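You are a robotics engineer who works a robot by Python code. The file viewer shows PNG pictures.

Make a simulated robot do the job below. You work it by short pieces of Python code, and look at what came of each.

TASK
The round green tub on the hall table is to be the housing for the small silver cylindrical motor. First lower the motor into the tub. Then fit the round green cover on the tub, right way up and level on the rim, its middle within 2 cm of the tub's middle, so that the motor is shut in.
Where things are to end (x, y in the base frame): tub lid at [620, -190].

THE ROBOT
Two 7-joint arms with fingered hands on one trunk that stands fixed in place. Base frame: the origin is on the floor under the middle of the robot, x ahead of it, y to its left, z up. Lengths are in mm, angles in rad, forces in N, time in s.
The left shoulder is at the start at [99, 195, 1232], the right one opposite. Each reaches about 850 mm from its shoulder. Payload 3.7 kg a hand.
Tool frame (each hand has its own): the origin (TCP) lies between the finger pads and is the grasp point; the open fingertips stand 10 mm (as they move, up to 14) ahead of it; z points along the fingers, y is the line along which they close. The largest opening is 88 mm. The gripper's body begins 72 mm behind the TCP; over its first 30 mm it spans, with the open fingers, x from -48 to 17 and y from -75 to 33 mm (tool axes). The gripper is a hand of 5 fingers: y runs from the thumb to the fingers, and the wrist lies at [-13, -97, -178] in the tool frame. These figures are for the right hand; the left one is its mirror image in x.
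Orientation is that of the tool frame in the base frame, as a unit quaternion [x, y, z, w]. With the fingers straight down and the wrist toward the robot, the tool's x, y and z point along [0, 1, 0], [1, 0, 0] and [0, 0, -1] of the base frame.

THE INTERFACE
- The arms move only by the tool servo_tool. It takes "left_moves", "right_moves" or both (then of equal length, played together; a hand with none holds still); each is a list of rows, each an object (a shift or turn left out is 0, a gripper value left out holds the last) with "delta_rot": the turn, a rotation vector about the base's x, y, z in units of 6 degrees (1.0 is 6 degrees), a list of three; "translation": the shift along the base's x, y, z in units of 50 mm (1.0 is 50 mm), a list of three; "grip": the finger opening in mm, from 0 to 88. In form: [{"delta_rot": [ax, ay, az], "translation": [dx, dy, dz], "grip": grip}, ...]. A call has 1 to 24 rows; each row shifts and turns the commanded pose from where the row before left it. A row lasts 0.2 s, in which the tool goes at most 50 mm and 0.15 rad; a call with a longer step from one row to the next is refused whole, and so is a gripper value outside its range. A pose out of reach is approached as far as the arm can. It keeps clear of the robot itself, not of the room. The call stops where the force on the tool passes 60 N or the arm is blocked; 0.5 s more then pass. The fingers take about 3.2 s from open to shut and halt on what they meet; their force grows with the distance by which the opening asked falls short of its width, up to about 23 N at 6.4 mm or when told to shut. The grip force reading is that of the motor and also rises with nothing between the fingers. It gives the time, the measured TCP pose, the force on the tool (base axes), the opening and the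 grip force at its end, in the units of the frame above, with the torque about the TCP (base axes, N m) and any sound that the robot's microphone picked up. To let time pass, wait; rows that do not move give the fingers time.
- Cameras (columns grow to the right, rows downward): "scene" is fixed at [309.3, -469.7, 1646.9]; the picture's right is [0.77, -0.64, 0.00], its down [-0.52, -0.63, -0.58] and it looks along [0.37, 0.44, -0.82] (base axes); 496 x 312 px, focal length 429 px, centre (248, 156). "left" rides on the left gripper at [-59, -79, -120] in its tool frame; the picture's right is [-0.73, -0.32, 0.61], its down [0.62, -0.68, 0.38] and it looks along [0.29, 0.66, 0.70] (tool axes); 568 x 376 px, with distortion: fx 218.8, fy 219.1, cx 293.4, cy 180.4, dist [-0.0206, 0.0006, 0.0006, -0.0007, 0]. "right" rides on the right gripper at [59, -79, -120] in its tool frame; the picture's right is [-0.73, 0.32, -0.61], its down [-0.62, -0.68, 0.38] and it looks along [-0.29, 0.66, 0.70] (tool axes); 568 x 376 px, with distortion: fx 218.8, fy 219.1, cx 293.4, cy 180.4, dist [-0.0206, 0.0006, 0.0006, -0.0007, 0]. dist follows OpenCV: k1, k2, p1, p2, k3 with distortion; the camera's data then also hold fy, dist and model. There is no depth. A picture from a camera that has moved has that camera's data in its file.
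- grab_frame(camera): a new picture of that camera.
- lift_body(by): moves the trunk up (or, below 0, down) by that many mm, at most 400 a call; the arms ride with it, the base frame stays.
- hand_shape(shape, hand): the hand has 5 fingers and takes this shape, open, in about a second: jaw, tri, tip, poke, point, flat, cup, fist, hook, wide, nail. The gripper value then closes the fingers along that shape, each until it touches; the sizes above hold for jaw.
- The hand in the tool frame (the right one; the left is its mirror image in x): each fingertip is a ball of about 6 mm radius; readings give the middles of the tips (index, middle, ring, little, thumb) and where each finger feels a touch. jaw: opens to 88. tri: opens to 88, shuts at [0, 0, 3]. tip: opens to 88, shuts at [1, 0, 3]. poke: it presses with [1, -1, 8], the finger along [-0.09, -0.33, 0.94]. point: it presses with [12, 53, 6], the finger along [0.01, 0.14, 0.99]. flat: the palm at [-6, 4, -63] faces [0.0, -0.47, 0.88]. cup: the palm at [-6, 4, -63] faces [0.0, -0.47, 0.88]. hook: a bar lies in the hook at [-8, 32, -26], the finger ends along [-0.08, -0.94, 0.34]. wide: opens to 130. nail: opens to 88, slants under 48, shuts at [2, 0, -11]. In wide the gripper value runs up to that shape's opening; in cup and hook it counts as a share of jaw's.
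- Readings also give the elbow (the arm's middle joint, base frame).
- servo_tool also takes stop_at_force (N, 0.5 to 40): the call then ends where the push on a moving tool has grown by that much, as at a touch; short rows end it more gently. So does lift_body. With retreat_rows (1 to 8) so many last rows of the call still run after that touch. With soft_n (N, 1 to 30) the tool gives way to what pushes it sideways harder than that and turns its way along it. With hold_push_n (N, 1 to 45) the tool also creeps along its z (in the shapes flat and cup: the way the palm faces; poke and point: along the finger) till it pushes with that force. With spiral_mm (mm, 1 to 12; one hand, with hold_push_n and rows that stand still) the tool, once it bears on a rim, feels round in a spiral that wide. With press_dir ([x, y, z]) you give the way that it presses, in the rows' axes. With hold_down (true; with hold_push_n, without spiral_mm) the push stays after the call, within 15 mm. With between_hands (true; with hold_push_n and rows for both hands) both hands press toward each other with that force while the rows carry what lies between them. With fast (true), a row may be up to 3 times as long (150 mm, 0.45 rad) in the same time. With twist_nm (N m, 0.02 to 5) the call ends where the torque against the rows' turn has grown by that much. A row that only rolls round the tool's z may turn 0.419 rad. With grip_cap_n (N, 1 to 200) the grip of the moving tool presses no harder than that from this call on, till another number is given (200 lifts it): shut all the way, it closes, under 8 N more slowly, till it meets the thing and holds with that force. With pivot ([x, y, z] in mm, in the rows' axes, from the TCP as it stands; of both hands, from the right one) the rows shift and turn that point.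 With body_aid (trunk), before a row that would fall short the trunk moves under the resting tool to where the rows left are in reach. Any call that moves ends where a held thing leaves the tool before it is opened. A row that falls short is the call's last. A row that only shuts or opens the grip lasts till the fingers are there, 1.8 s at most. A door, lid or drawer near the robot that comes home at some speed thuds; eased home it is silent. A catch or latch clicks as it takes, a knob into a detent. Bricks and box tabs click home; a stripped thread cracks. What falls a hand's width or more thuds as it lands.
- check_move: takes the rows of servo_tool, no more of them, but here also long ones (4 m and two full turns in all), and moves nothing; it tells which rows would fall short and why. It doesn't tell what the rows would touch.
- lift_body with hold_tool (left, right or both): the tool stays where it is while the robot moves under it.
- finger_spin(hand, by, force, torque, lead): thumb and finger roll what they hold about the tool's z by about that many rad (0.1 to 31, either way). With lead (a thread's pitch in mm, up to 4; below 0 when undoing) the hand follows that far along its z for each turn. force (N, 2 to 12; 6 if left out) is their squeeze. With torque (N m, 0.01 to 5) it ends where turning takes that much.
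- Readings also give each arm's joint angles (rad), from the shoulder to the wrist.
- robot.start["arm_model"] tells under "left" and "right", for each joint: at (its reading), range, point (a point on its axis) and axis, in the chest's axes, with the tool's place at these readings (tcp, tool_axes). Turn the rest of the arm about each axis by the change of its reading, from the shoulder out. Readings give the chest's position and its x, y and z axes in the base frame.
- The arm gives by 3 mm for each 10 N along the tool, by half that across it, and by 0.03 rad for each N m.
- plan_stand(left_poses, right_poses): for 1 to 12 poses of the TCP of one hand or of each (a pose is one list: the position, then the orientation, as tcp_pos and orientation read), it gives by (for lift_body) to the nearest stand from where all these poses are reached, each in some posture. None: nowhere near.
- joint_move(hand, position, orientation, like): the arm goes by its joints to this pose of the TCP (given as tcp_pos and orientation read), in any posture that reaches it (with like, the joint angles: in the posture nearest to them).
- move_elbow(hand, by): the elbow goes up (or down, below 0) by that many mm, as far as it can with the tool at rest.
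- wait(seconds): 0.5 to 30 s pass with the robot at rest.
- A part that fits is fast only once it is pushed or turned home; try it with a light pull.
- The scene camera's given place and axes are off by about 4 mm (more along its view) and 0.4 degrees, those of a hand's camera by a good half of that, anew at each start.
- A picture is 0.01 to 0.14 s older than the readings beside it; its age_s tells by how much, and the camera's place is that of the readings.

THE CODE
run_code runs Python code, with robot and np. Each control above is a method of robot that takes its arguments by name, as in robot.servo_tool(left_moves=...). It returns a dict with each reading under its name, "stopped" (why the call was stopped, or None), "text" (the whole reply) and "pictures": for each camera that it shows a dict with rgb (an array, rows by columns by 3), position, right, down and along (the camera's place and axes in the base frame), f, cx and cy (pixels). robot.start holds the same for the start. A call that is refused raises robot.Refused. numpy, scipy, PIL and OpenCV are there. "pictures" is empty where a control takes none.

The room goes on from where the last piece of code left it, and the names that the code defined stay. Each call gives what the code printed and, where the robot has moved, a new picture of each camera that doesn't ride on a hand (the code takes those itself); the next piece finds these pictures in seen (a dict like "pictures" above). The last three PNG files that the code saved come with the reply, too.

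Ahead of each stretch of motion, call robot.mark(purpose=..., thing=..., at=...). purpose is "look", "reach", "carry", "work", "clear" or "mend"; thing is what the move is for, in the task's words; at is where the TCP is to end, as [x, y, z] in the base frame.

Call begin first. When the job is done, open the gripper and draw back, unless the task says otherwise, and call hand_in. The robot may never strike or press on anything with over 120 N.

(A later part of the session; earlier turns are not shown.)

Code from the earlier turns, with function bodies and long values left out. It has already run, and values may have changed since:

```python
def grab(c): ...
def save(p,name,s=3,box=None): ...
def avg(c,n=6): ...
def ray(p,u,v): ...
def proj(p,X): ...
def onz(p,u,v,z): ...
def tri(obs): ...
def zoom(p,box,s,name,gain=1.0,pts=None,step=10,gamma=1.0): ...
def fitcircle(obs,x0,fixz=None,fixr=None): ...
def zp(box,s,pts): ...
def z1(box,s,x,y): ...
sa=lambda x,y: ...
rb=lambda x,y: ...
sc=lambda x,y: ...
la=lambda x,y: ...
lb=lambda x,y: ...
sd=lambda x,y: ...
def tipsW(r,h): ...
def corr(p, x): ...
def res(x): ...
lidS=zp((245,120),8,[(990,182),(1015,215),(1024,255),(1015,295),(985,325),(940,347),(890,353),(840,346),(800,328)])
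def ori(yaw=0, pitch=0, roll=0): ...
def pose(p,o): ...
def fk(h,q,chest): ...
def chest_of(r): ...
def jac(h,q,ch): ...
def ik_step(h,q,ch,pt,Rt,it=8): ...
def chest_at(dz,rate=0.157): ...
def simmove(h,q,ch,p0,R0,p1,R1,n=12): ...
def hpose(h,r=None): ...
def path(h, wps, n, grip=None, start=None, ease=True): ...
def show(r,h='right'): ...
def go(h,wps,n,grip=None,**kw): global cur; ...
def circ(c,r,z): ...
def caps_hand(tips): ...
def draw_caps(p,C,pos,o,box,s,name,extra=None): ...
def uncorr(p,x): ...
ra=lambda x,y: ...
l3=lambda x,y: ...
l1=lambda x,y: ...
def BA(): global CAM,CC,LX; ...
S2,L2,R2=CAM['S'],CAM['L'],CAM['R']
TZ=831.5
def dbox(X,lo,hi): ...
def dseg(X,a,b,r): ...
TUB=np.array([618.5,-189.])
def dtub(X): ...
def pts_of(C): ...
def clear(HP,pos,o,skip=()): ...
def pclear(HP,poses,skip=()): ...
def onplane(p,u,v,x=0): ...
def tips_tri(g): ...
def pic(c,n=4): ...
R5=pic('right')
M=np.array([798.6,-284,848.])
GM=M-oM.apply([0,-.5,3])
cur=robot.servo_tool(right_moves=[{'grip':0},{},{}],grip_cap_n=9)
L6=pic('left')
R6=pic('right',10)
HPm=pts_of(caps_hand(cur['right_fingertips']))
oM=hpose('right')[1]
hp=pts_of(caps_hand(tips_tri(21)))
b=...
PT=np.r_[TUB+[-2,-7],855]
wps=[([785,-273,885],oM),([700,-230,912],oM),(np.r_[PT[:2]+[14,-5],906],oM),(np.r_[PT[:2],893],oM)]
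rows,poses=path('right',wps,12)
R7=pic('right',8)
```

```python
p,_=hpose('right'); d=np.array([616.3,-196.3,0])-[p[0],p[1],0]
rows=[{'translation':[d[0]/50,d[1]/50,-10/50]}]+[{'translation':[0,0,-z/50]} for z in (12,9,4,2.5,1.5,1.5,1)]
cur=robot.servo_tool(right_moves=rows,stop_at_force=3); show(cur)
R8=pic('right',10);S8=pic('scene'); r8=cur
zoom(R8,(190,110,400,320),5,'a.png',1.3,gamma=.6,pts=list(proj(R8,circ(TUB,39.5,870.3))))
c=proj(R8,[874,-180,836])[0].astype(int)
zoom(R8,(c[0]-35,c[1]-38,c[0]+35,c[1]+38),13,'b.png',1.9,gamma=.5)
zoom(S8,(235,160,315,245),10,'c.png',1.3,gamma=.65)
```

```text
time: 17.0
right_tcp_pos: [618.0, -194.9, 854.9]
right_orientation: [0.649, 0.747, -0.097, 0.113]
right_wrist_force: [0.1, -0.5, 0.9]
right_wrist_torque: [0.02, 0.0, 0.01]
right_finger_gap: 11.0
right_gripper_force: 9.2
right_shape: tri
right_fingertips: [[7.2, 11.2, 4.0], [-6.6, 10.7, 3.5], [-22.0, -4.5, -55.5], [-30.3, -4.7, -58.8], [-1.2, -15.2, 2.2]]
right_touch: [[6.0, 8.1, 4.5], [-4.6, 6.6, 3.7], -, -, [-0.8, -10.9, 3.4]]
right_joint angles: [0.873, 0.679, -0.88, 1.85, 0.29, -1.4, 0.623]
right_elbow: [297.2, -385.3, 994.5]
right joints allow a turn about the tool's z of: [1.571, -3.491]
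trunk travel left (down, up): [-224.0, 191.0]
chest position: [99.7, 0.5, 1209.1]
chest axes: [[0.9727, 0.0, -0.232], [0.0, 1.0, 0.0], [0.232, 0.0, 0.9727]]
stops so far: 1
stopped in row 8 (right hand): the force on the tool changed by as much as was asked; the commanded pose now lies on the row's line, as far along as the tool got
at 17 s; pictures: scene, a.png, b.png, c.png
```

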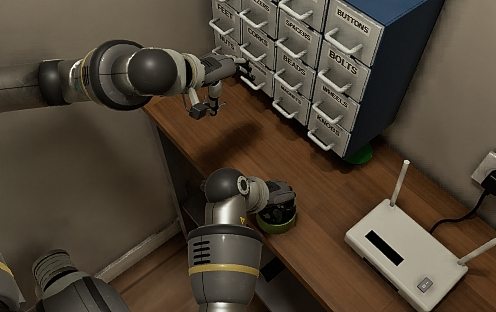

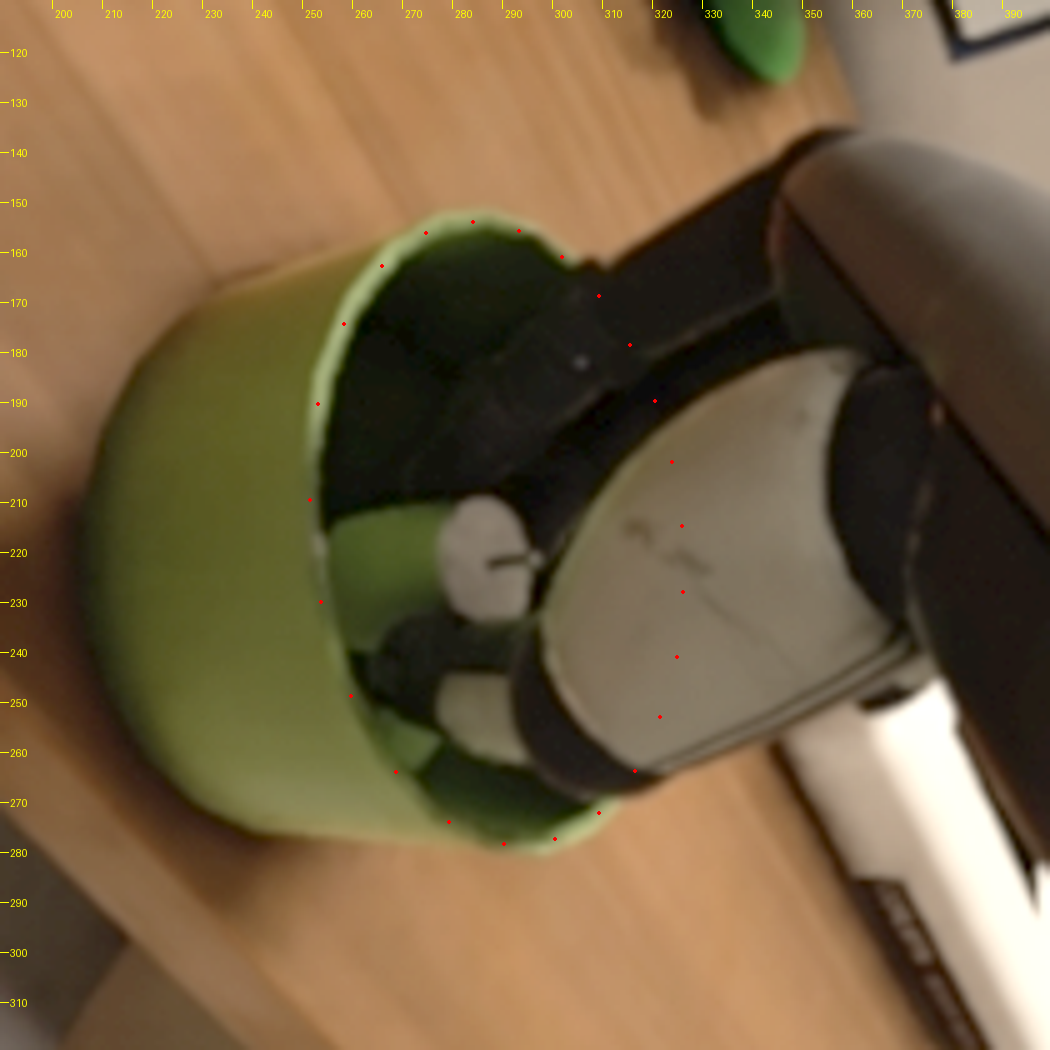

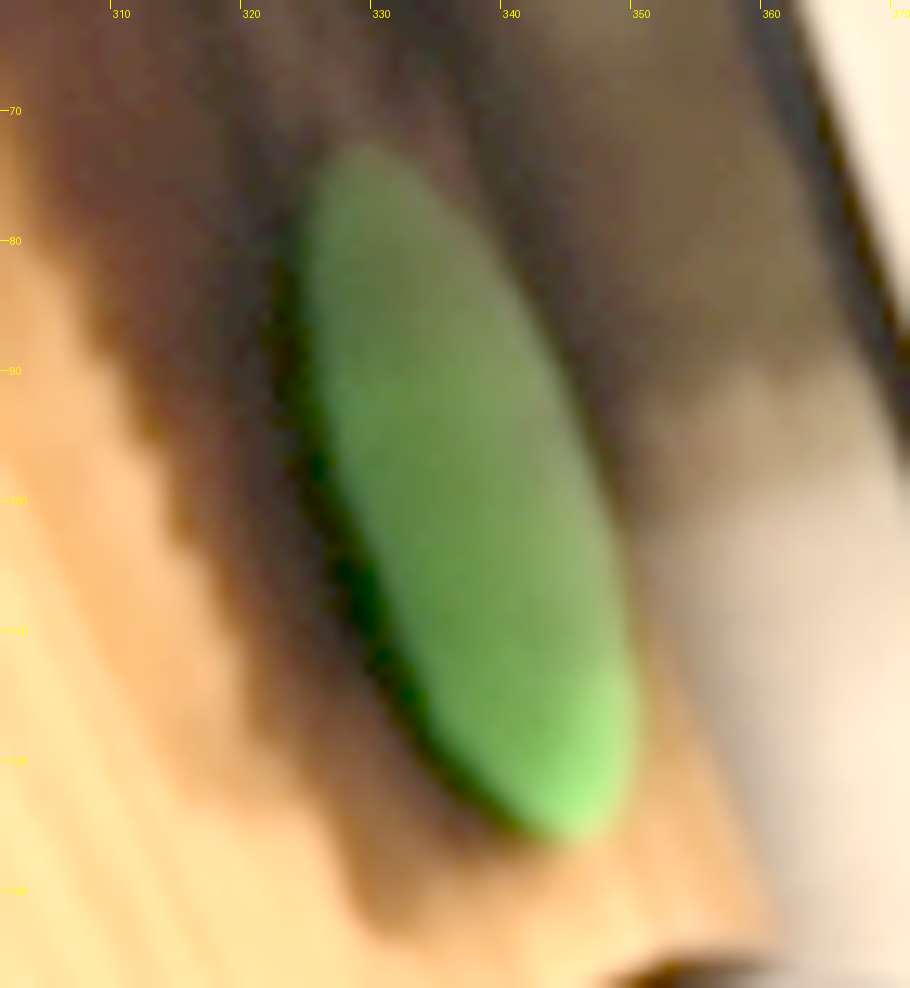

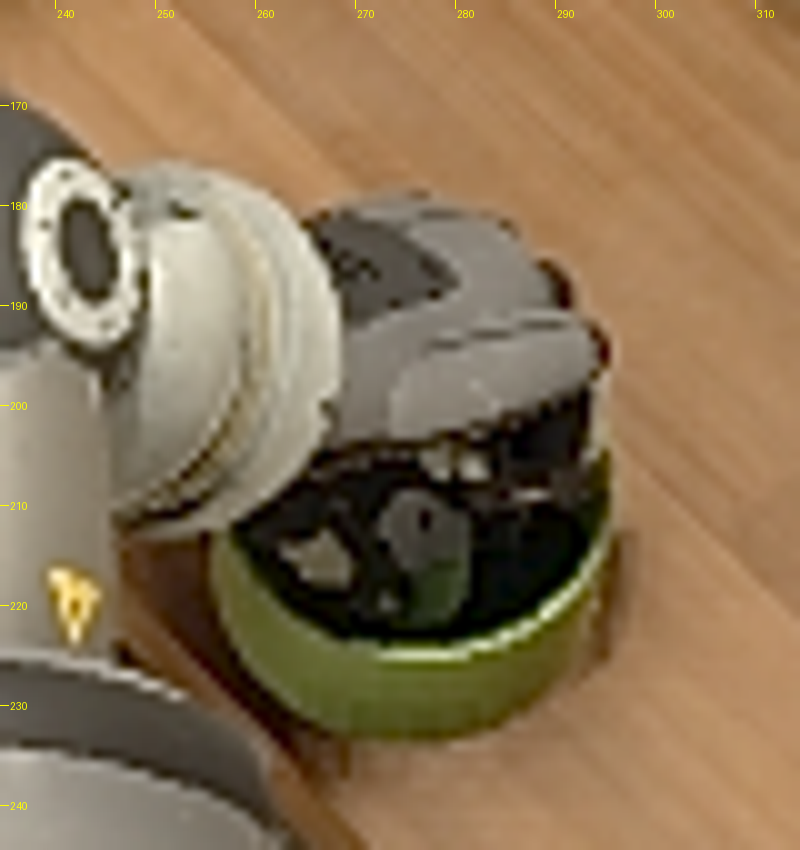

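```python
lidR6=zp((170,0),8,[(500,98),(390,58),(285,82),(218,165),(210,280),(243,420),(335,600),(470,775),(620,880),(745,920),(835,885),(884,780)])
c=proj(R8,[874,-180,836])[0].astype(int)
lidR8=zp((c[0]-35,c[1]-38),13,[(370,143),(315,190),(303,270),(330,430),(385,600),(440,730),(520,820),(575,842),(625,790),(638,680),(615,510),(560,360),(470,215)])
for ob in ([(R6,lidR6),(R8,lidR8),(S2,lidS)],[(R6,lidR6),(R8,lidR8)],[(R6,lidR6),(S2,lidS)]):
    print(fitcircle(ob,[873,-180,837,42]))
f=fitcircle([(R6,lidR6),(R8,lidR8),(S2,lidS)],[873,-180,837,42])[0]
zoom(R8,(c[0]-35,c[1]-38,c[0]+35,c[1]+38),13,'b.png',2.5,gamma=.45,pts=list(proj(R8,circ(f,f[3],f[2])))+list(proj(R8,circ(f,f[3],TZ))))
print('cab',tri([(S2,343.5,159.5),(CAM['R4'],274.3,140),(R6,278.3,93.3),(R7,349.5,130),(R8,380,122)]))
```

```text
(array([ 870.4, -179.7,  839.7,   42. ]), array([-0.6, -0.7, -1.1,  0.6,  0.8,  0.6, -0.2,  0.1, -0.8, -0.2, -0.2,
       -0.1,  0.4,  0.3,  0.4,  0.1,  0.1,  0.7,  0.2,  0.1,  0.4,  0.9,
        1.6,  1.4,  0.8, -0. ,  0.4,  0.5,  0.5, -0.2, -0.4, -0.4, -0.3,
       -0.4]))
(array([ 869.5, -179.9,  840.2,   41.8]), array([-0.4, -0.5, -1. ,  0.6,  0.7,  0.4, -0.3, -0.1, -0.9, -0.2, -0.1,
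        0.1,  0.6,  0.6,  0.7,  0.2,  0.2,  0.8,  0.3,  0. ,  0.2,  0.8,
        1.5,  1.4,  0.8]))
(array([ 872.3, -179.3,  838.1,   42.2]), array([-0.1, -0.2, -0.8,  0.6,  0.7,  0.4, -0.4, -0.1, -0.8,  0.1,  0.4,
        0.5, -0.3,  0.1,  0.2,  0.2, -0.3, -0.4, -0.4, -0.2, -0.2]))
cab (array([ 790.2, -206.9,  902. ]), [0.0, 0.5, 1.3, 2.1, 0.4])
at 17 s; pictures: b.png
```

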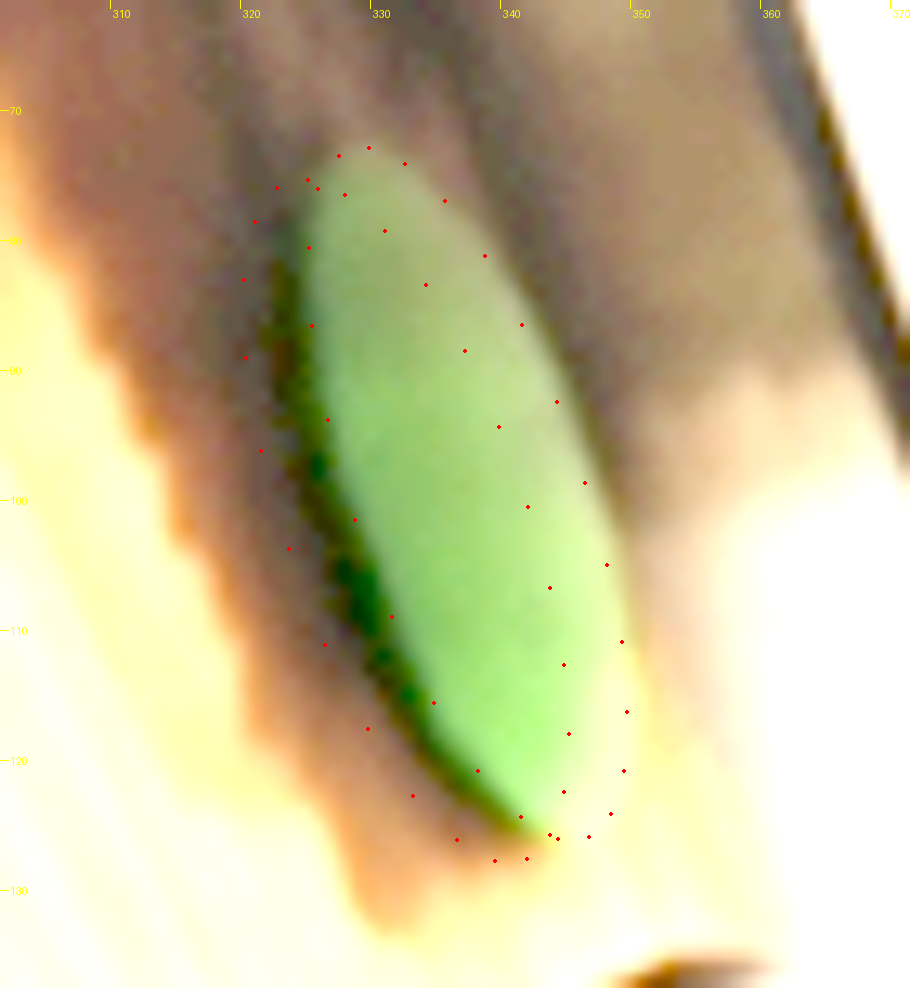

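```python
LID=np.array([871,-179.7]); LZ=839.
def tips_tri(g):
    zf=np.interp(g,[10,40,87],[4,3.8,2.9]); zt=np.interp(g,[10,40,87],[3.3,1.8,.4]); yf=np.interp(g,[11,40,87],[11,26,49]); yt=np.interp(g,[11,40,87],[15,27.4,49.5])
    return np.array([[7.2,yf,zf-.2],[-7,yf,zf+.2],[-20.8,-6.1,-48],[-30.5,-7,-53],[0,-yt,zt]])
out=[]
for g in (40,64,87):
  tp=tips_tri(g); hp=pts_of(caps_hand(tp)); N,Pp,Rr=hp; m=~np.isin(N,['dist0','dist1'])
  for yaw in (-10,0,10,20,30,40):
    for pitch in (-10,-5,0,5):
      for roll in (0,10,15,20,25,30,35,40):
        o=ori(yaw,pitch,roll); w=o.apply(tp); k=w[:2,2].argmin()
        if w[4,2]<w[k,2]+0: continue
        for ang in (200,225,250,270):
            cpt=np.r_[LID+26*np.array([np.cos(np.radians(ang)),np.sin(np.radians(ang))]),LZ+6]
            pos=cpt-w[k]; c=clear(hp,pos,o,('table','tub','wall')); X=o.apply(Pp[m])+pos; tb=(X[:,2]-Rr[m]).min()-TZ
            out.append((min(v[0] for v in c.values()),g,yaw,pitch,roll,ang,round(tb,1),pos.round(),c))
for roll in (15,20,25,30,35,40):
    for x in sorted([x for x in out if x[4]==roll],key=lambda x:-x[0])[:3]: print(x[:8],{k:v for k,v in x[8].items() if v[0]<30})
```

```text
(-6.4, 87, 20, 0, 15, 270, np.float64(10.4), array([ 823., -217.,  850.])) {'cab': (-6.4, 'prox0'), 'ant': (6.2, 'flange')}
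(-7.5, 87, 10, 0, 15, 270, np.float64(10.4), array([ 822., -208.,  850.])) {'cab': (-7.5, 'prox0'), 'handle': (19.0, 'cam'), 'ant': (27.1, 'flange')}
(-7.5, 87, 20, 0, 15, 250, np.float64(10.4), array([ 814., -215.,  850.])) {'cab': (-7.5, 'prox0'), 'ant': (13.4, 'flange')}
(-3.5, 87, 20, 0, 20, 250, np.float64(10.9), array([ 814., -216.,  850.])) {'cab': (-3.5, 'prox0'), 'ant': (3.7, 'flange')}
(-4.0, 87, 10, 0, 20, 270, np.float64(10.9), array([ 822., -209.,  850.])) {'cab': (-4.0, 'prox0'), 'handle': (22.8, 'cam'), 'ant': (17.7, 'flange')}
(-4.0, 87, 20, 0, 20, 270, np.float64(10.9), array([ 823., -217.,  850.])) {'cab': (-2.2, 'prox0'), 'ant': (-4.0, 'flange')}
(0.2, 87, 10, 0, 25, 270, np.float64(11.4), array([ 822., -209.,  851.])) {'cab': (0.2, 'prox0'), 'ant': (9.0, 'flange')}
(-1.1, 64, 10, 0, 25, 270, np.float64(11.2), array([ 833., -207.,  851.])) {'cab': (-1.1, 'prox0'), 'handle': (25.4, 'cam'), 'ant': (2.7, 'flange')}
(-1.1, 87, 10, 0, 25, 250, np.float64(11.4), array([ 813., -208.,  851.])) {'cab': (-1.1, 'prox0'), 'ant': (16.3, 'flange')}
(3.1, 40, 0, 0, 30, 270, np.float64(11.4), array([ 845., -202.,  852.])) {'cab': (3.1, 'prox0'), 'handle': (17.3, 'cam'), 'ant': (8.7, 'flange')}
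(3.0, 40, 0, 5, 30, 270, np.float64(7.4), array([ 845., -200.,  850.])) {'cab': (3.0, 'prox0'), 'handle': (20.7, 'cam'), 'ant': (19.3, 'flange')}
(3.0, 64, 0, -5, 30, 270, np.float64(17.4), array([ 834., -203.,  854.])) {'cab': (3.0, 'prox0'), 'handle': (17.5, 'cam'), 'ant': (4.3, 'flange')}
(7.3, 64, 0, 0, 35, 270, np.float64(12.0), array([ 833., -202.,  852.])) {'cab': (7.3, 'prox0'), 'handle': (29.6, 'cam'), 'ant': (9.2, 'flange')}
(7.3, 87, 0, 0, 35, 270, np.float64(12.2), array([ 822., -202.,  852.])) {'cab': (7.3, 'prox0'), 'ant': (17.3, 'flange')}
(7.2, 40, 0, 5, 35, 270, np.float64(8.0), array([ 845., -201.,  850.])) {'cab': (7.2, 'prox0'), 'handle': (29.4, 'cam'), 'ant': (12.6, 'flange')}
(11.3, 64, 0, 5, 40, 270, np.float64(7.3), array([ 833., -200.,  850.])) {'cab': (11.3, 'prox0'), 'ant': (15.7, 'flange')}
(11.3, 87, 0, 0, 40, 270, np.float64(12.6), array([ 822., -202.,  852.])) {'cab': (11.3, 'prox0'), 'ant': (12.3, 'flange'), 'router': (29.3, 'palm3')}
(10.1, 40, 0, 5, 40, 250, np.float64(8.6), array([ 836., -200.,  851.])) {'cab': (10.1, 'prox0'), 'ant': (14.0, 'flange')}
at 17 s; pictures: none, as the robot has not moved
```

```python
robot.mark(purpose='clear',thing='small silver cylindrical motor',at=[622,-191,890])
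rows=[{'grip':24}]+[{'translation':[x/50,y/50,z/50]} for x,y,z in [(-.5,0,6),(0,1,10),(1,2,11),(3,1,8)]]
cur=robot.servo_tool(right_moves=rows); show(cur)
R9=pic('right');S9=pic('scene')
zoom(R9,(170,130,400,340),4,'a.png',1.3,gamma=.6,pts=list(proj(R9,circ(TUB,39.5,870.3))))
if not cur['stopped']:
    robot.mark(purpose='reach',thing='round green cover',at=[773,-188,807])
    cur=robot.hand_shape(shape='flat',hand='right'); show(cur)
R10=pic('right');S10=pic('scene')
zoom(R10,(0,0,568,376),2,'b.png',1.3,gamma=.65,step=20,pts=list(proj(R10,circ(LID,42,LZ))))
zoom(S10,(200,120,400,250),6,'c.png',1.3,gamma=.65)
```

```text
time: 19.4
right_tcp_pos: [620.1, -192.0, 891.0]
right_orientation: [0.649, 0.746, -0.097, 0.113]
right_wrist_force: [0.1, -0.1, 0.1]
right_wrist_torque: [0.0, 0.06, -0.04]
right_finger_gap: 23.3
right_gripper_force: 0.1
right_shape: tri
right_fingertips: [[7.1, 18.0, 3.2], [-7.5, 17.9, 4.6], [-20.3, -6.1, -47.3], [-31.0, -7.6, -52.1], [0.2, -18.8, 4.0]]
right_joint angles: [0.923, 0.674, -0.852, 1.888, 0.337, -1.482, 0.599]
right_elbow: [307.2, -382.1, 1006.1]
right joints allow a turn about the tool's z of: [1.222, -3.665]
trunk travel left (down, up): [-224.0, 191.0]
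chest position: [99.8, 0.5, 1209.1]
chest axes: [[0.9727, 0.0, -0.232], [0.0, 1.0, 0.0], [0.232, 0.0, 0.9727]]
stops so far: 1
time: 20.3
right_tcp_pos: [620.2, -191.9, 890.8]
right_orientation: [0.649, 0.747, -0.097, 0.113]
right_wrist_force: [0.6, -0.6, 0.6]
right_wrist_torque: [0.01, 0.0, -0.01]
right_finger_gap: 80.4
right_gripper_force: 0.1
right_shape: flat
right_fingertips: [[9.7, 77.7, -17.9], [-7.9, 85.4, -13.3], [-26.8, 75.4, -13.1], [-46.4, 55.0, -23.2], [38.5, 44.8, -38.5]]
right_joint angles: [0.923, 0.674, -0.852, 1.888, 0.335, -1.48, 0.599]
right_elbow: [307.2, -382.1, 1006.1]
trunk travel left (down, up): [-224.0, 191.0]
chest position: [99.8, 0.5, 1209.1]
chest axes: [[0.9727, 0.0, -0.232], [0.0, 1.0, 0.0], [0.232, 0.0, 0.9727]]
stops so far: 1
at 20 s; pictures: scene, a.png, b.png, c.png
```

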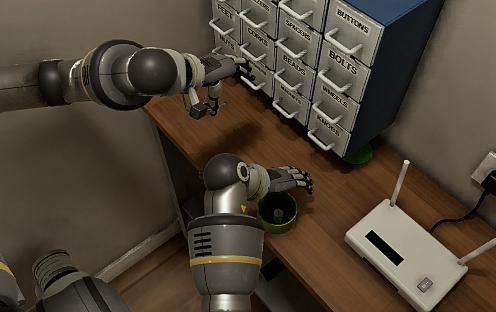

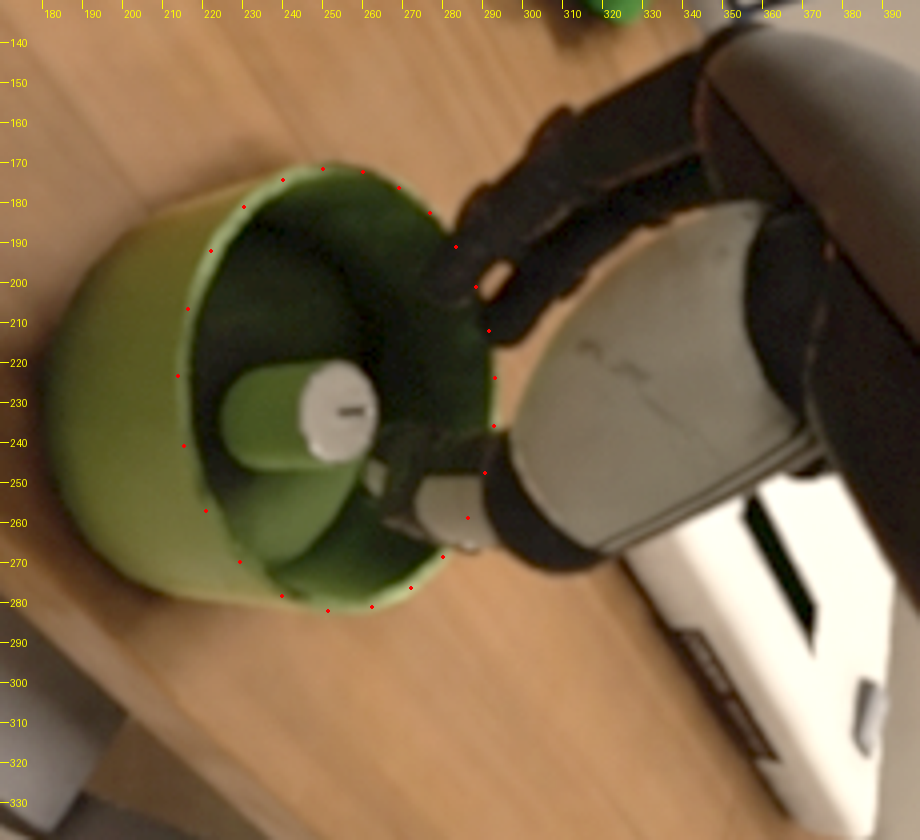

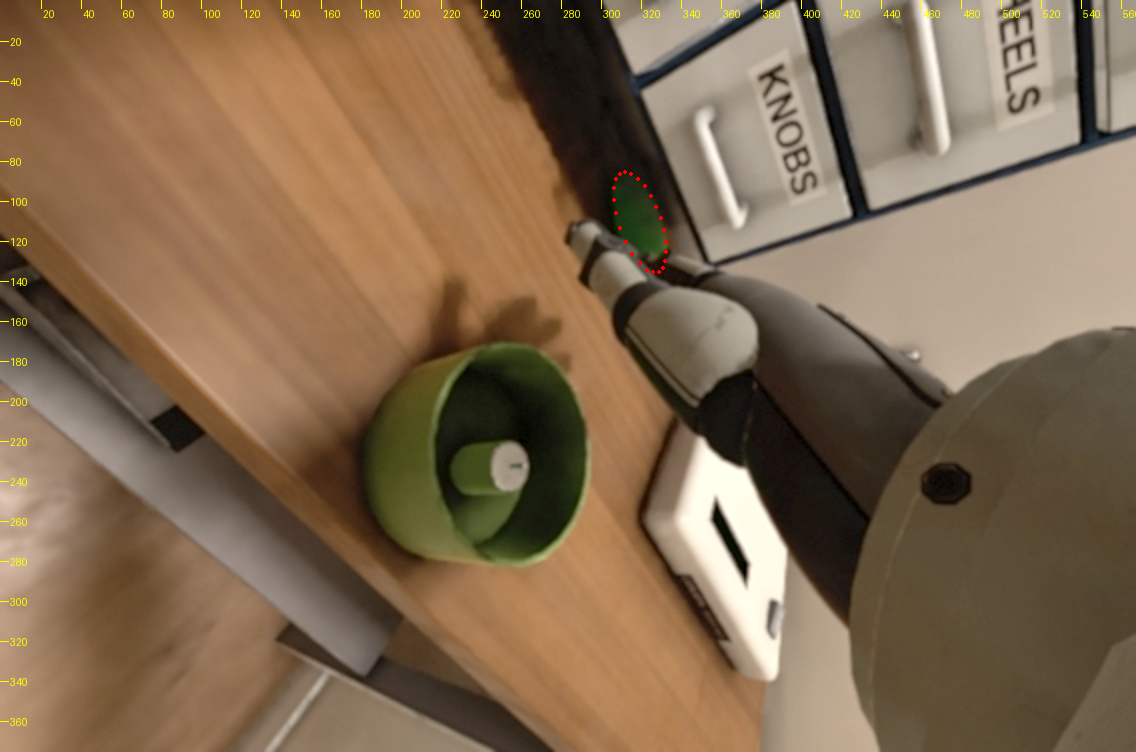

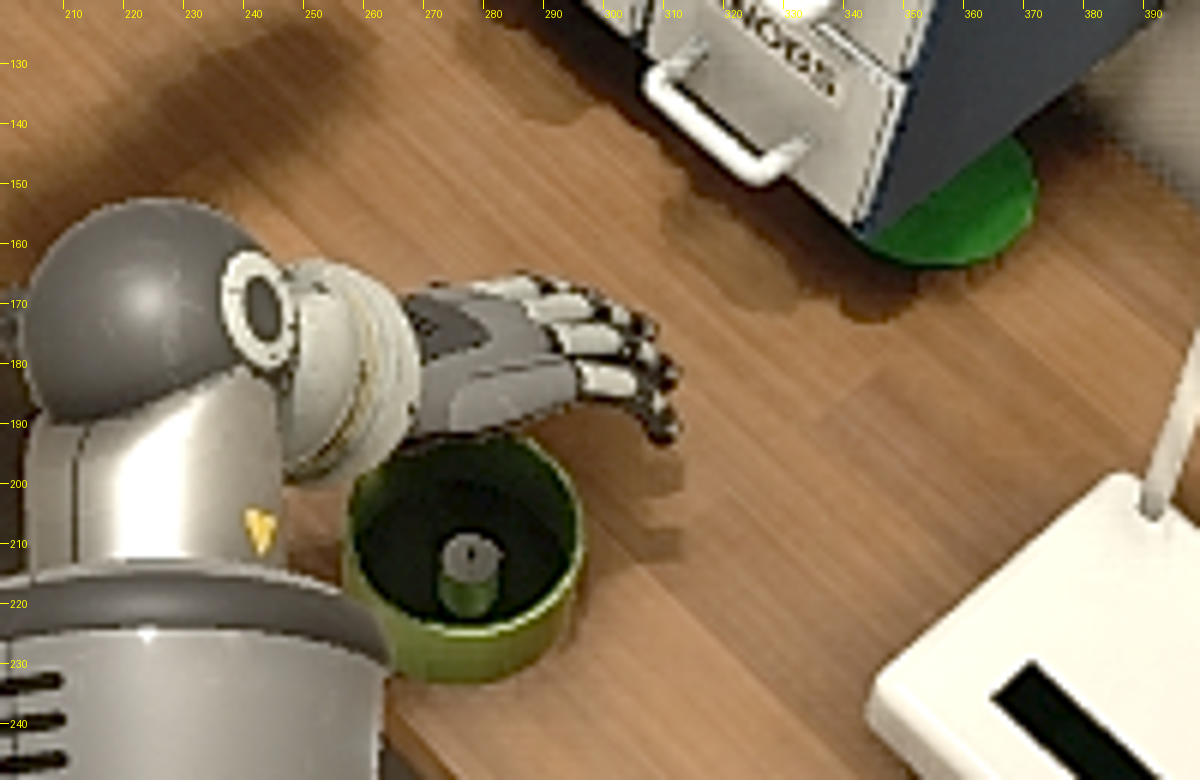

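```python
g=robot.grab_frame(camera='right'); print(g['text'][:1500])
c=robot.check_move(right_moves=[{'translation':[0,0,0]}]); print(c['text'])
pos,o=hpose('right')
tf=o.inv().apply(np.array(c['right fingertips at the last pose, as now bent (base frame)'])-pos); print(tf.round(1))
```

```text
taken
every row is in reach
right fingertips at the last pose, as now bent (base frame): [[695.0, -166.0, 904.0], [706.0, -183.0, 905.0], [698.0, -203.0, 910.0], [681.0, -221.0, 926.0], [658.0, -137.0, 916.0]]
[[ 10.7  77.7 -17. ]
 [ -7.2  86.2 -12.5]
 [-26.5  75.5 -11.8]
 [-46.   56.2 -22.6]
 [ 39.5  45.2 -38.5]]
at 20 s; pictures: scene
```

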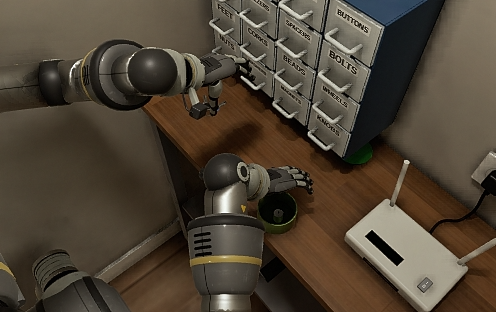

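```python
tf=np.array(cur['right_fingertips'])
Cf=[c for c in caps_hand(tf) if not c[0].startswith('thumb')]+[('thumb0',np.array([10,-28,-84.]),np.array([25,5,-62.]),14),('thumb1',np.array([25,5,-62.]),tf[4],7.5),('back',np.array([-12,-35,-104.]),np.array([-12,0,-83.]),14)]
HPf=pts_of(Cf)
draw_caps(R10,Cf,*hpose('right'),(230,90,480,300),4,'a.png')
for yaw in (0,8):
 for pitch in (12,15,18):
  for mx in (858,866):
    oD=ori(yaw,pitch,-6); tipc=np.array([mx,-184,LZ+6]); pD=tipc-oD.apply(tf[1])
    c0=clear(HPf,pD+[0,0,5],oD); rows,poses=path('right',[(pD+[-136,-72,0],oD)],20,start=(pD,oD)); c1=pclear(HPf,poses)
    print(yaw,pitch,mx,pD.round(),(oD.apply(tf)+pD)[:,2].round(1),{k:v for k,v in c0.items() if v[0]<25 and k!='table'},{k:v for k,v in c1.items() if v[0]<25 and k not in('table','cab')})
```

```text
0 12 858 [ 777. -179.  814.] [846.  845.  844.7 852.4 856.3] {'cab': (-1.0, 'palm2'), 'handle': (13.0, 'back')} {'handle': (18.7, 'back'), 'router': (12.6, 'dist3'), 'tub': (-12.2, 'thumb0')}
0 12 866 [ 785. -179.  814.] [846.  845.  844.7 852.4 856.3] {'cab': (-3.5, 'palm2'), 'handle': (10.3, 'back')} {'handle': (16.1, 'back'), 'router': (12.6, 'dist3'), 'tub': (-12.2, 'thumb0')}
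0 15 858 [ 779. -180.  809.] [845.6 845.  844.2 850.7 853.9] {'cab': (3.3, 'palm2'), 'handle': (19.2, 'back'), 'tub': (23.2, 'flange')} {'handle': (24.9, 'back'), 'router': (12.4, 'dist3'), 'tub': (-14.0, 'thumb0')}
0 15 866 [ 787. -180.  809.] [845.6 845.  844.2 850.7 853.9] {'cab': (1.1, 'palm2'), 'handle': (17.1, 'back')} {'handle': (22.7, 'back'), 'router': (12.4, 'dist3'), 'tub': (-14.0, 'thumb0')}
0 18 858 [ 781. -180.  805.] [845.1 845.  843.7 849.  851.5] {'cab': (7.2, 'palm2'), 'tub': (13.9, 'flange')} {'router': (12.2, 'dist3'), 'tub': (-14.0, 'thumb0')}
0 18 866 [ 789. -180.  805.] [845.1 845.  843.7 849.  851.5] {'cab': (5.7, 'palm2'), 'handle': (23.5, 'back'), 'tub': (18.4, 'flange')} {'router': (12.2, 'dist3'), 'tub': (-14.0, 'thumb0')}
8 12 858 [ 777. -191.  814.] [846.  845.  844.7 852.4 856.3] {'cab': (-1.8, 'palm2'), 'handle': (17.2, 'back')} {'handle': (22.8, 'back'), 'router': (8.5, 'dist3'), 'tub': (-10.8, 'thumb0')}
8 12 866 [ 785. -191.  814.] [846.  845.  844.7 852.4 856.3] {'cab': (-3.9, 'palm2'), 'handle': (15.4, 'back')} {'handle': (21.0, 'back'), 'router': (8.5, 'dist3'), 'tub': (-7.5, 'thumb0')}
8 15 858 [ 779. -191.  809.] [845.6 845.  844.2 850.7 853.9] {'cab': (2.5, 'palm2'), 'handle': (23.0, 'back'), 'tub': (24.1, 'cam')} {'router': (8.3, 'dist3'), 'tub': (-11.5, 'thumb0')}
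8 15 866 [ 787. -191.  809.] [845.6 845.  844.2 850.7 853.9] {'cab': (0.5, 'palm2'), 'handle': (21.5, 'back')} {'router': (8.3, 'dist3'), 'tub': (-7.7, 'thumb0')}
8 18 858 [ 781. -191.  805.] [845.1 845.  843.7 849.  851.5] {'cab': (6.8, 'palm2'), 'tub': (14.1, 'cam')} {'router': (8.1, 'dist3'), 'tub': (-11.5, 'thumb0')}
8 18 866 [ 789. -191.  805.] [845.1 845.  843.7 849.  851.5] {'cab': (5.1, 'palm2'), 'tub': (17.1, 'cam')} {'router': (8.1, 'dist3'), 'tub': (-7.7, 'thumb0')}
at 20 s; pictures: a.png
```

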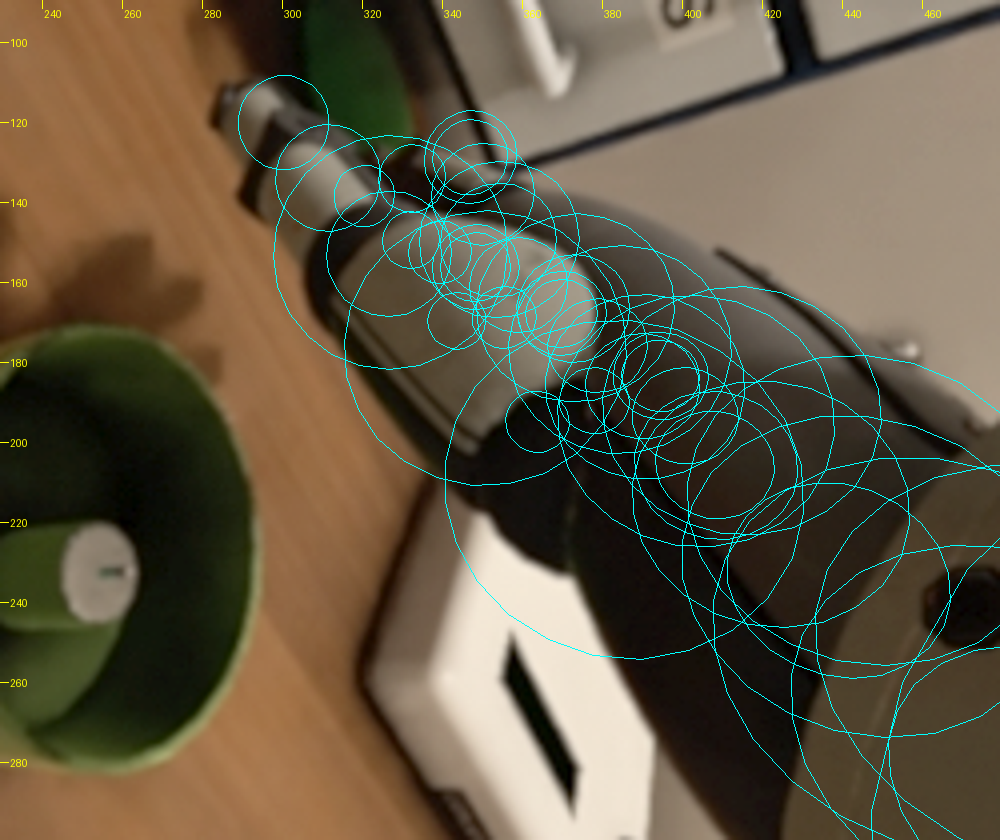

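```python
Cf=[(n,a,b,(10 if n.startswith('palm') else r)) for n,a,b,r in Cf]; HPf=pts_of(Cf)
def tipto(p,o,k=1): return (np.array(p,float)-o.apply(tf[k]),o)
oD=ori(4,17,-6)
wA=[tipto([770,-190,875],ori(6,7,-12)),tipto([820,-189,855],ori(4,14,-7)),tipto([859,-188,851],oD)]
rowsA,poses=path('right',wA,10); print(pclear(HPf,poses))
for p,o in poses: print((p+o.apply(tf[1])).round(),{k:v for k,v in clear(HPf,p,o).items() if v[0]<22})
s0=tipto([859,-188,845],oD)
wB=[tipto([815,-228,845],ori(4,12,-6)),tipto([770,-250,845],ori(6,2,-6)),tipto([728,-258,845],ori(8,-6,-5))]
rowsB,poses=path('right',wB,12,start=s0); print(pclear(HPf,poses))
for p,o in poses: print((p+o.apply(tf[1])).round(),{k:v for k,v in clear(HPf,p,o).items() if v[0]<22 and k!='table'})
print(robot.check_move(right_moves=rowsA+[{'translation':[0,0,-6/50]}]+rowsB)['text'])
q=cur['right_joint angles']
for p,o in path('right',wA,10)[1]+poses:
    q,pp,e=ik_step('right',q,chest_of(cur),p,o.as_matrix(),4)
    if p is poses[0][0] or p is poses[-1][0]: print(q.round(2),pp[3].round(),pp[5].round())
```

```text
{'cab': (8.6, 'palm2'), 'handle': (23.9, 'prox0'), 'ant': (93.8, 'dist3'), 'router': (76.9, 'dist3'), 'tub': (16.3, 'flange'), 'wall': (80.5, 'dist1'), 'table': (11.9, 'dist2')}
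[ 713. -185.  902.] {}
[ 725. -186.  896.] {}
[ 742. -188.  888.] {}
[ 760. -189.  879.] {}
[ 780. -190.  870.] {}
[ 799. -190.  862.] {'cab': (18.3, 'prox0')}
[ 817. -189.  856.] {'cab': (10.9, 'prox0'), 'table': (17.3, 'dist2')}
[ 835. -189.  853.] {'cab': (12.6, 'prox0'), 'tub': (16.9, 'flange'), 'table': (14.0, 'dist2')}
[ 849. -188.  851.] {'cab': (10.4, 'palm2'), 'tub': (16.3, 'flange'), 'table': (12.4, 'dist2')}
[ 859. -188.  851.] {'cab': (8.6, 'palm2'), 'tub': (18.6, 'flange'), 'table': (11.9, 'dist2')}
{'cab': (15.3, 'palm2'), 'handle': (32.4, 'back'), 'ant': (56.1, 'dist3'), 'router': (7.6, 'dist3'), 'tub': (11.8, 'flange'), 'wall': (85.7, 'dist1'), 'table': (5.9, 'dist2')}
[ 854. -194.  845.] {'cab': (15.3, 'palm2'), 'tub': (12.4, 'flange')}
[ 846. -202.  845.] {'cab': (17.7, 'palm1'), 'tub': (11.8, 'flange')}
[ 836. -212.  845.] {'cab': (19.8, 'prox0'), 'tub': (13.1, 'cam')}
[ 824. -222.  845.] {'cab': (19.6, 'prox0'), 'tub': (17.1, 'flange')}
[ 810. -231.  845.] {'cab': (21.7, 'prox0')}
[ 796. -239.  845.] {'tub': (21.6, 'thumb0')}
[ 782. -246.  845.] {'router': (20.5, 'dist3')}
[ 768. -251.  845.] {'router': (15.6, 'dist3'), 'tub': (20.8, 'thumb0')}
[ 755. -254.  845.] {'router': (12.0, 'dist3'), 'tub': (17.5, 'thumb0')}
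[ 743. -256.  845.] {'router': (9.6, 'dist3'), 'tub': (15.8, 'thumb0')}
[ 734. -257.  845.] {'router': (8.2, 'dist3'), 'tub': (15.7, 'thumb0')}
[ 728. -258.  845.] {'router': (7.6, 'dist3'), 'tub': (14.8, 'thumb1')}
every row is in reach
right fingertips at the last pose, as now bent (base frame): [[719.0, -240.0, 848.0], [729.0, -257.0, 843.0], [720.0, -278.0, 846.0], [705.0, -299.0, 860.0], [684.0, -214.0, 869.0]]
[ 0.98  0.43 -0.82  1.13  0.21 -0.7   0.6 ] [ 347. -313.  990.] [ 632. -202.  950.]
[ 0.92  0.79 -0.81  1.62  0.68 -1.18  0.47] [ 292. -416. 1024.] [ 564. -270. 1027.]
at 20 s; pictures: scene
```

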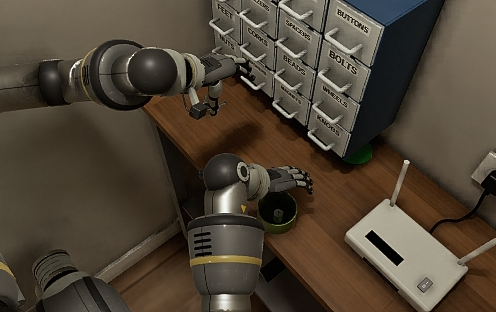

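```python
go('right',[tipto([765,-190,876],ori(6,7,-12)),tipto([815,-189,854],ori(4,14.5,-7))],8)
R11=pic('right');S11=pic('scene');L11=pic('left')
print(tipsW(cur,'right').round(1))
zoom(R11,(180,40,430,240),4,'a.png',1.5,gamma=.6,step=20,pts=list(proj(R11,circ(LID,42,LZ))))
zoom(S11,(240,110,400,240),7,'b.png',1.3,gamma=.65)
zoom(L11,(400,70,568,280),5,'c.png',1.3,gamma=.65)
```

```text
time: 22.4
right_tcp_pos: [735.5, -190.3, 818.1]
right_orientation: [0.668, 0.731, 0.05, 0.129]
right_wrist_force: [-0.7, -0.3, 0.4]
right_wrist_torque: [-0.02, 0.01, -0.03]
right_finger_gap: 0.0
right_gripper_force: 0.1
right_shape: flat
right_fingertips: [[9.8, 81.6, -20.0], [-8.6, 88.9, -15.7], [-26.6, 82.6, -19.7], [-45.6, 62.5, -30.4], [32.3, 48.1, -40.8]]
right_joint angles: [0.906, 0.501, -0.798, 1.368, 0.202, -0.866, 0.627]
right_elbow: [321.8, -336.7, 980.5]
right joints allow a turn about the tool's z of: [1.92, -1.745]
trunk travel left (down, up): [-224.0, 191.0]
chest position: [99.8, 0.5, 1209.1]
chest axes: [[0.9727, 0.0, -0.232], [0.0, 1.0, 0.0], [0.232, 0.0, 0.9727]]
stops so far: 1
[[ 808.3 -170.3  856.2]
 [ 817.8 -188.2  856.1]
 [ 812.1 -206.2  860.6]
 [ 791.4 -226.   868.2]
 [ 769.1 -149.4  865.2]]
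at 22 s; pictures: scene, a.png, b.png, c.png
```

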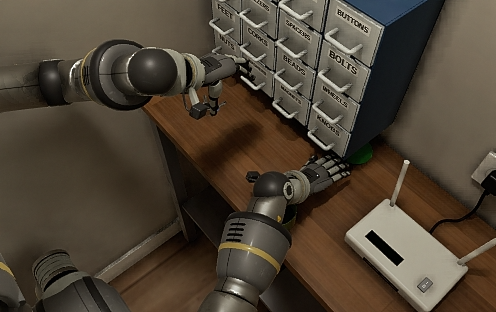

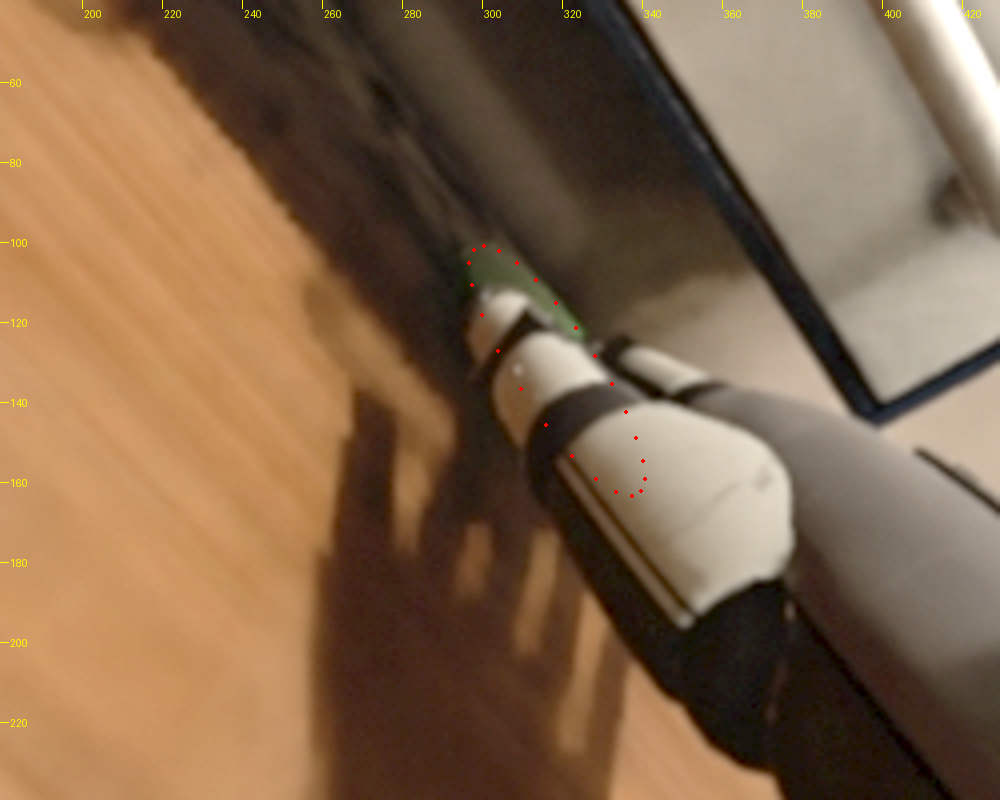

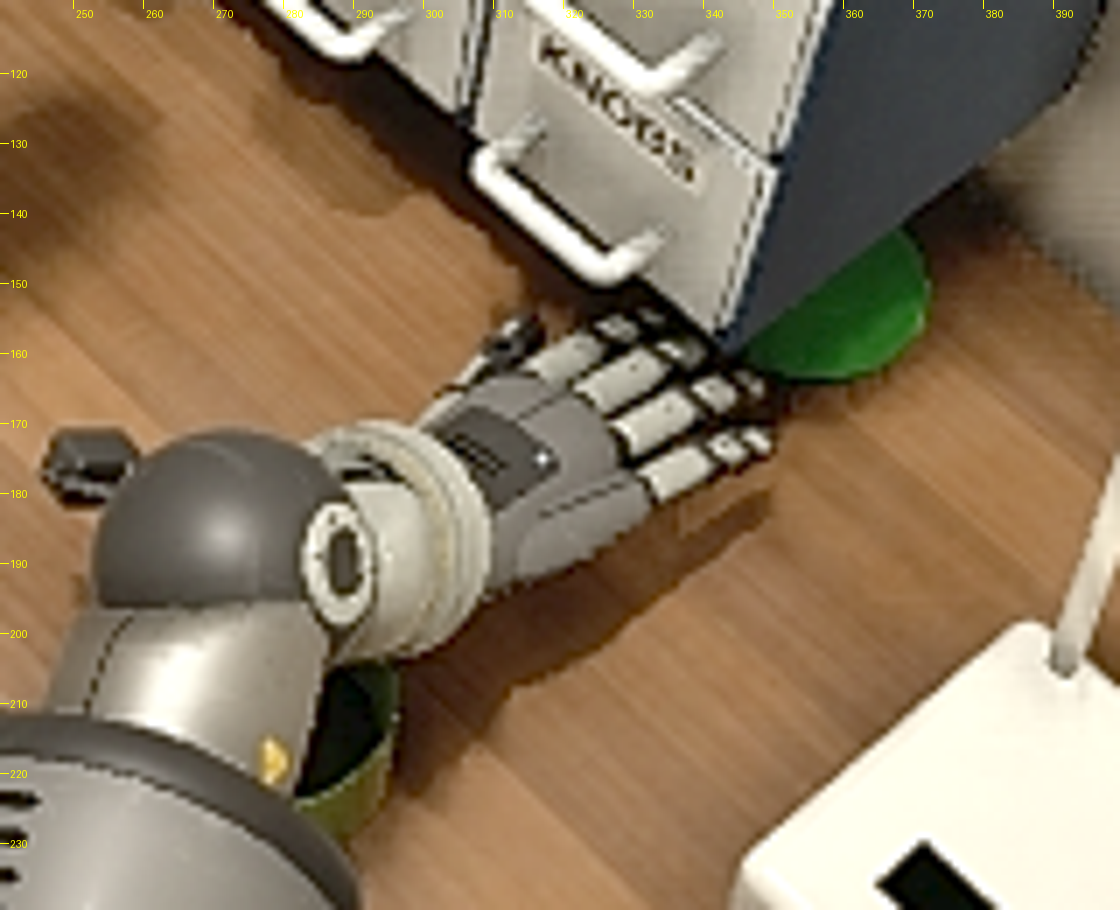

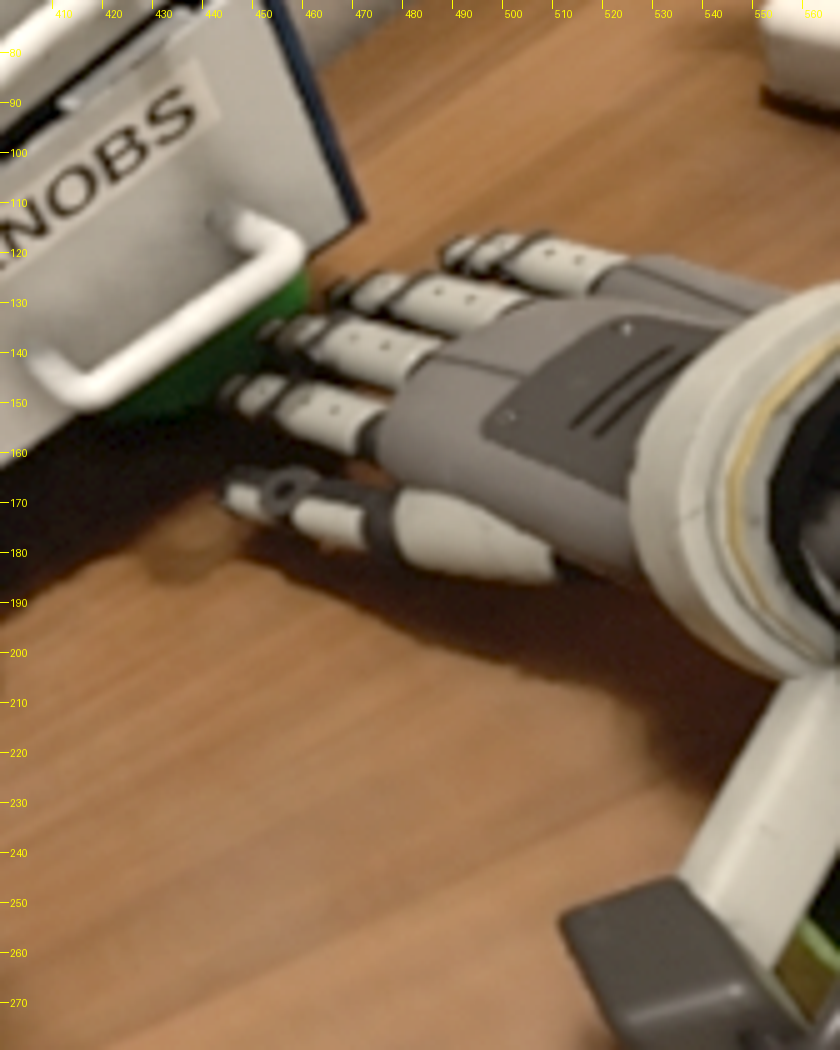

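```python
tf=np.array(cur['right_fingertips'])
Cf=[c for c in caps_hand(tf) if not c[0].startswith('thumb')]+[('thumb0',np.array([10,-28,-84.]),np.array([23,8,-62.]),13),('thumb1',np.array([23,8,-62.]),tf[4],7.5),('back',np.array([-12,-35,-104.]),np.array([-12,0,-83.]),14)]
Cf=[(n,a,b,(10 if n.startswith('palm') else r)) for n,a,b,r in Cf]; HPf=pts_of(Cf)
oD=ori(4,17,-2)
w=[tipto([863,-186,851],oD)]
rows,poses=path('right',w,5); print(pclear(HPf,poses))
go('right',w,5)
if not cur['stopped']:
    cur=robot.servo_tool(right_moves=[{'translation':[0,0,-z/50]} for z in (3,2,1.5,1.5,1.5,1.5)],stop_at_force=3); show(cur)
print(tipsW(cur,'right').round(1))
R12=pic('right');S12=pic('scene');L12=pic('left')
zoom(R12,(180,40,430,240),4,'a.png',1.5,gamma=.6,step=20,pts=list(proj(R12,circ(LID,42,LZ))))
zoom(S12,(240,110,400,240),7,'b.png',1.3,gamma=.65)
```

```text
{'cab': (9.9, 'prox3'), 'handle': (27.4, 'back'), 'ant': (96.2, 'dist3'), 'router': (80.6, 'dist3'), 'tub': (14.0, 'flange'), 'wall': (76.5, 'dist1'), 'table': (13.0, 'dist1')}
time: 23.9
right_tcp_pos: [782.8, -184.5, 809.7]
right_orientation: [0.675, 0.723, 0.097, 0.114]
right_wrist_force: [0.8, -0.5, -0.8]
right_wrist_torque: [0.02, 0.01, 0.02]
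right_finger_gap: 0.0
right_gripper_force: 0.0
right_shape: flat
right_fingertips: [[9.8, 81.6, -20.0], [-8.6, 88.9, -15.7], [-26.6, 82.6, -19.7], [-45.6, 62.5, -30.4], [33.8, 47.1, -39.7]]
right_joint angles: [0.997, 0.407, -0.803, 1.096, 0.262, -0.665, 0.602]
right_elbow: [350.7, -307.0, 993.5]
right joints allow a turn about the tool's z of: [1.396, -0.349]
trunk travel left (down, up): [-224.0, 191.0]
chest position: [99.8, 0.5, 1209.1]
chest axes: [[0.9727, 0.0, -0.2321], [0.0, 1.0, 0.0], [0.2321, 0.0, 0.9727]]
stops so far: 1
time: 25.4
right_tcp_pos: [782.4, -185.0, 800.3]
right_orientation: [0.674, 0.723, 0.099, 0.115]
right_wrist_force: [0.1, -0.1, 0.9]
right_wrist_torque: [0.01, -0.18, -0.01]
right_finger_gap: 0.0
right_gripper_force: 0.2
right_shape: flat
right_fingertips: [[9.8, 81.6, -20.0], [-8.9, 90.0, -17.1], [-26.6, 82.6, -19.7], [-45.6, 62.5, -30.4], [33.8, 47.1, -39.7]]
right_touch: [[9.1, 79.8, -16.3], [-9.0, 88.1, -12.5], -, -, -]
right_joint angles: [0.988, 0.394, -0.801, 1.065, 0.246, -0.634, 0.606]
right_elbow: [349.3, -303.7, 987.7]
right joints allow a turn about the tool's z of: [1.396, -0.349]
trunk travel left (down, up): [-224.0, 191.0]
chest position: [99.6, 0.5, 1209.1]
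chest axes: [[0.9728, 0.0, -0.2318], [0.0, 1.0, 0.0], [0.2318, 0.0, 0.9728]]
stops so far: 1
[[ 853.4 -169.1  843.4]
 [ 863.5 -187.2  843.7]
 [ 856.8 -205.4  844.6]
 [ 835.7 -225.6  849.4]
 [ 813.1 -147.4  851.1]]
at 25 s; pictures: scene, a.png, b.png
```

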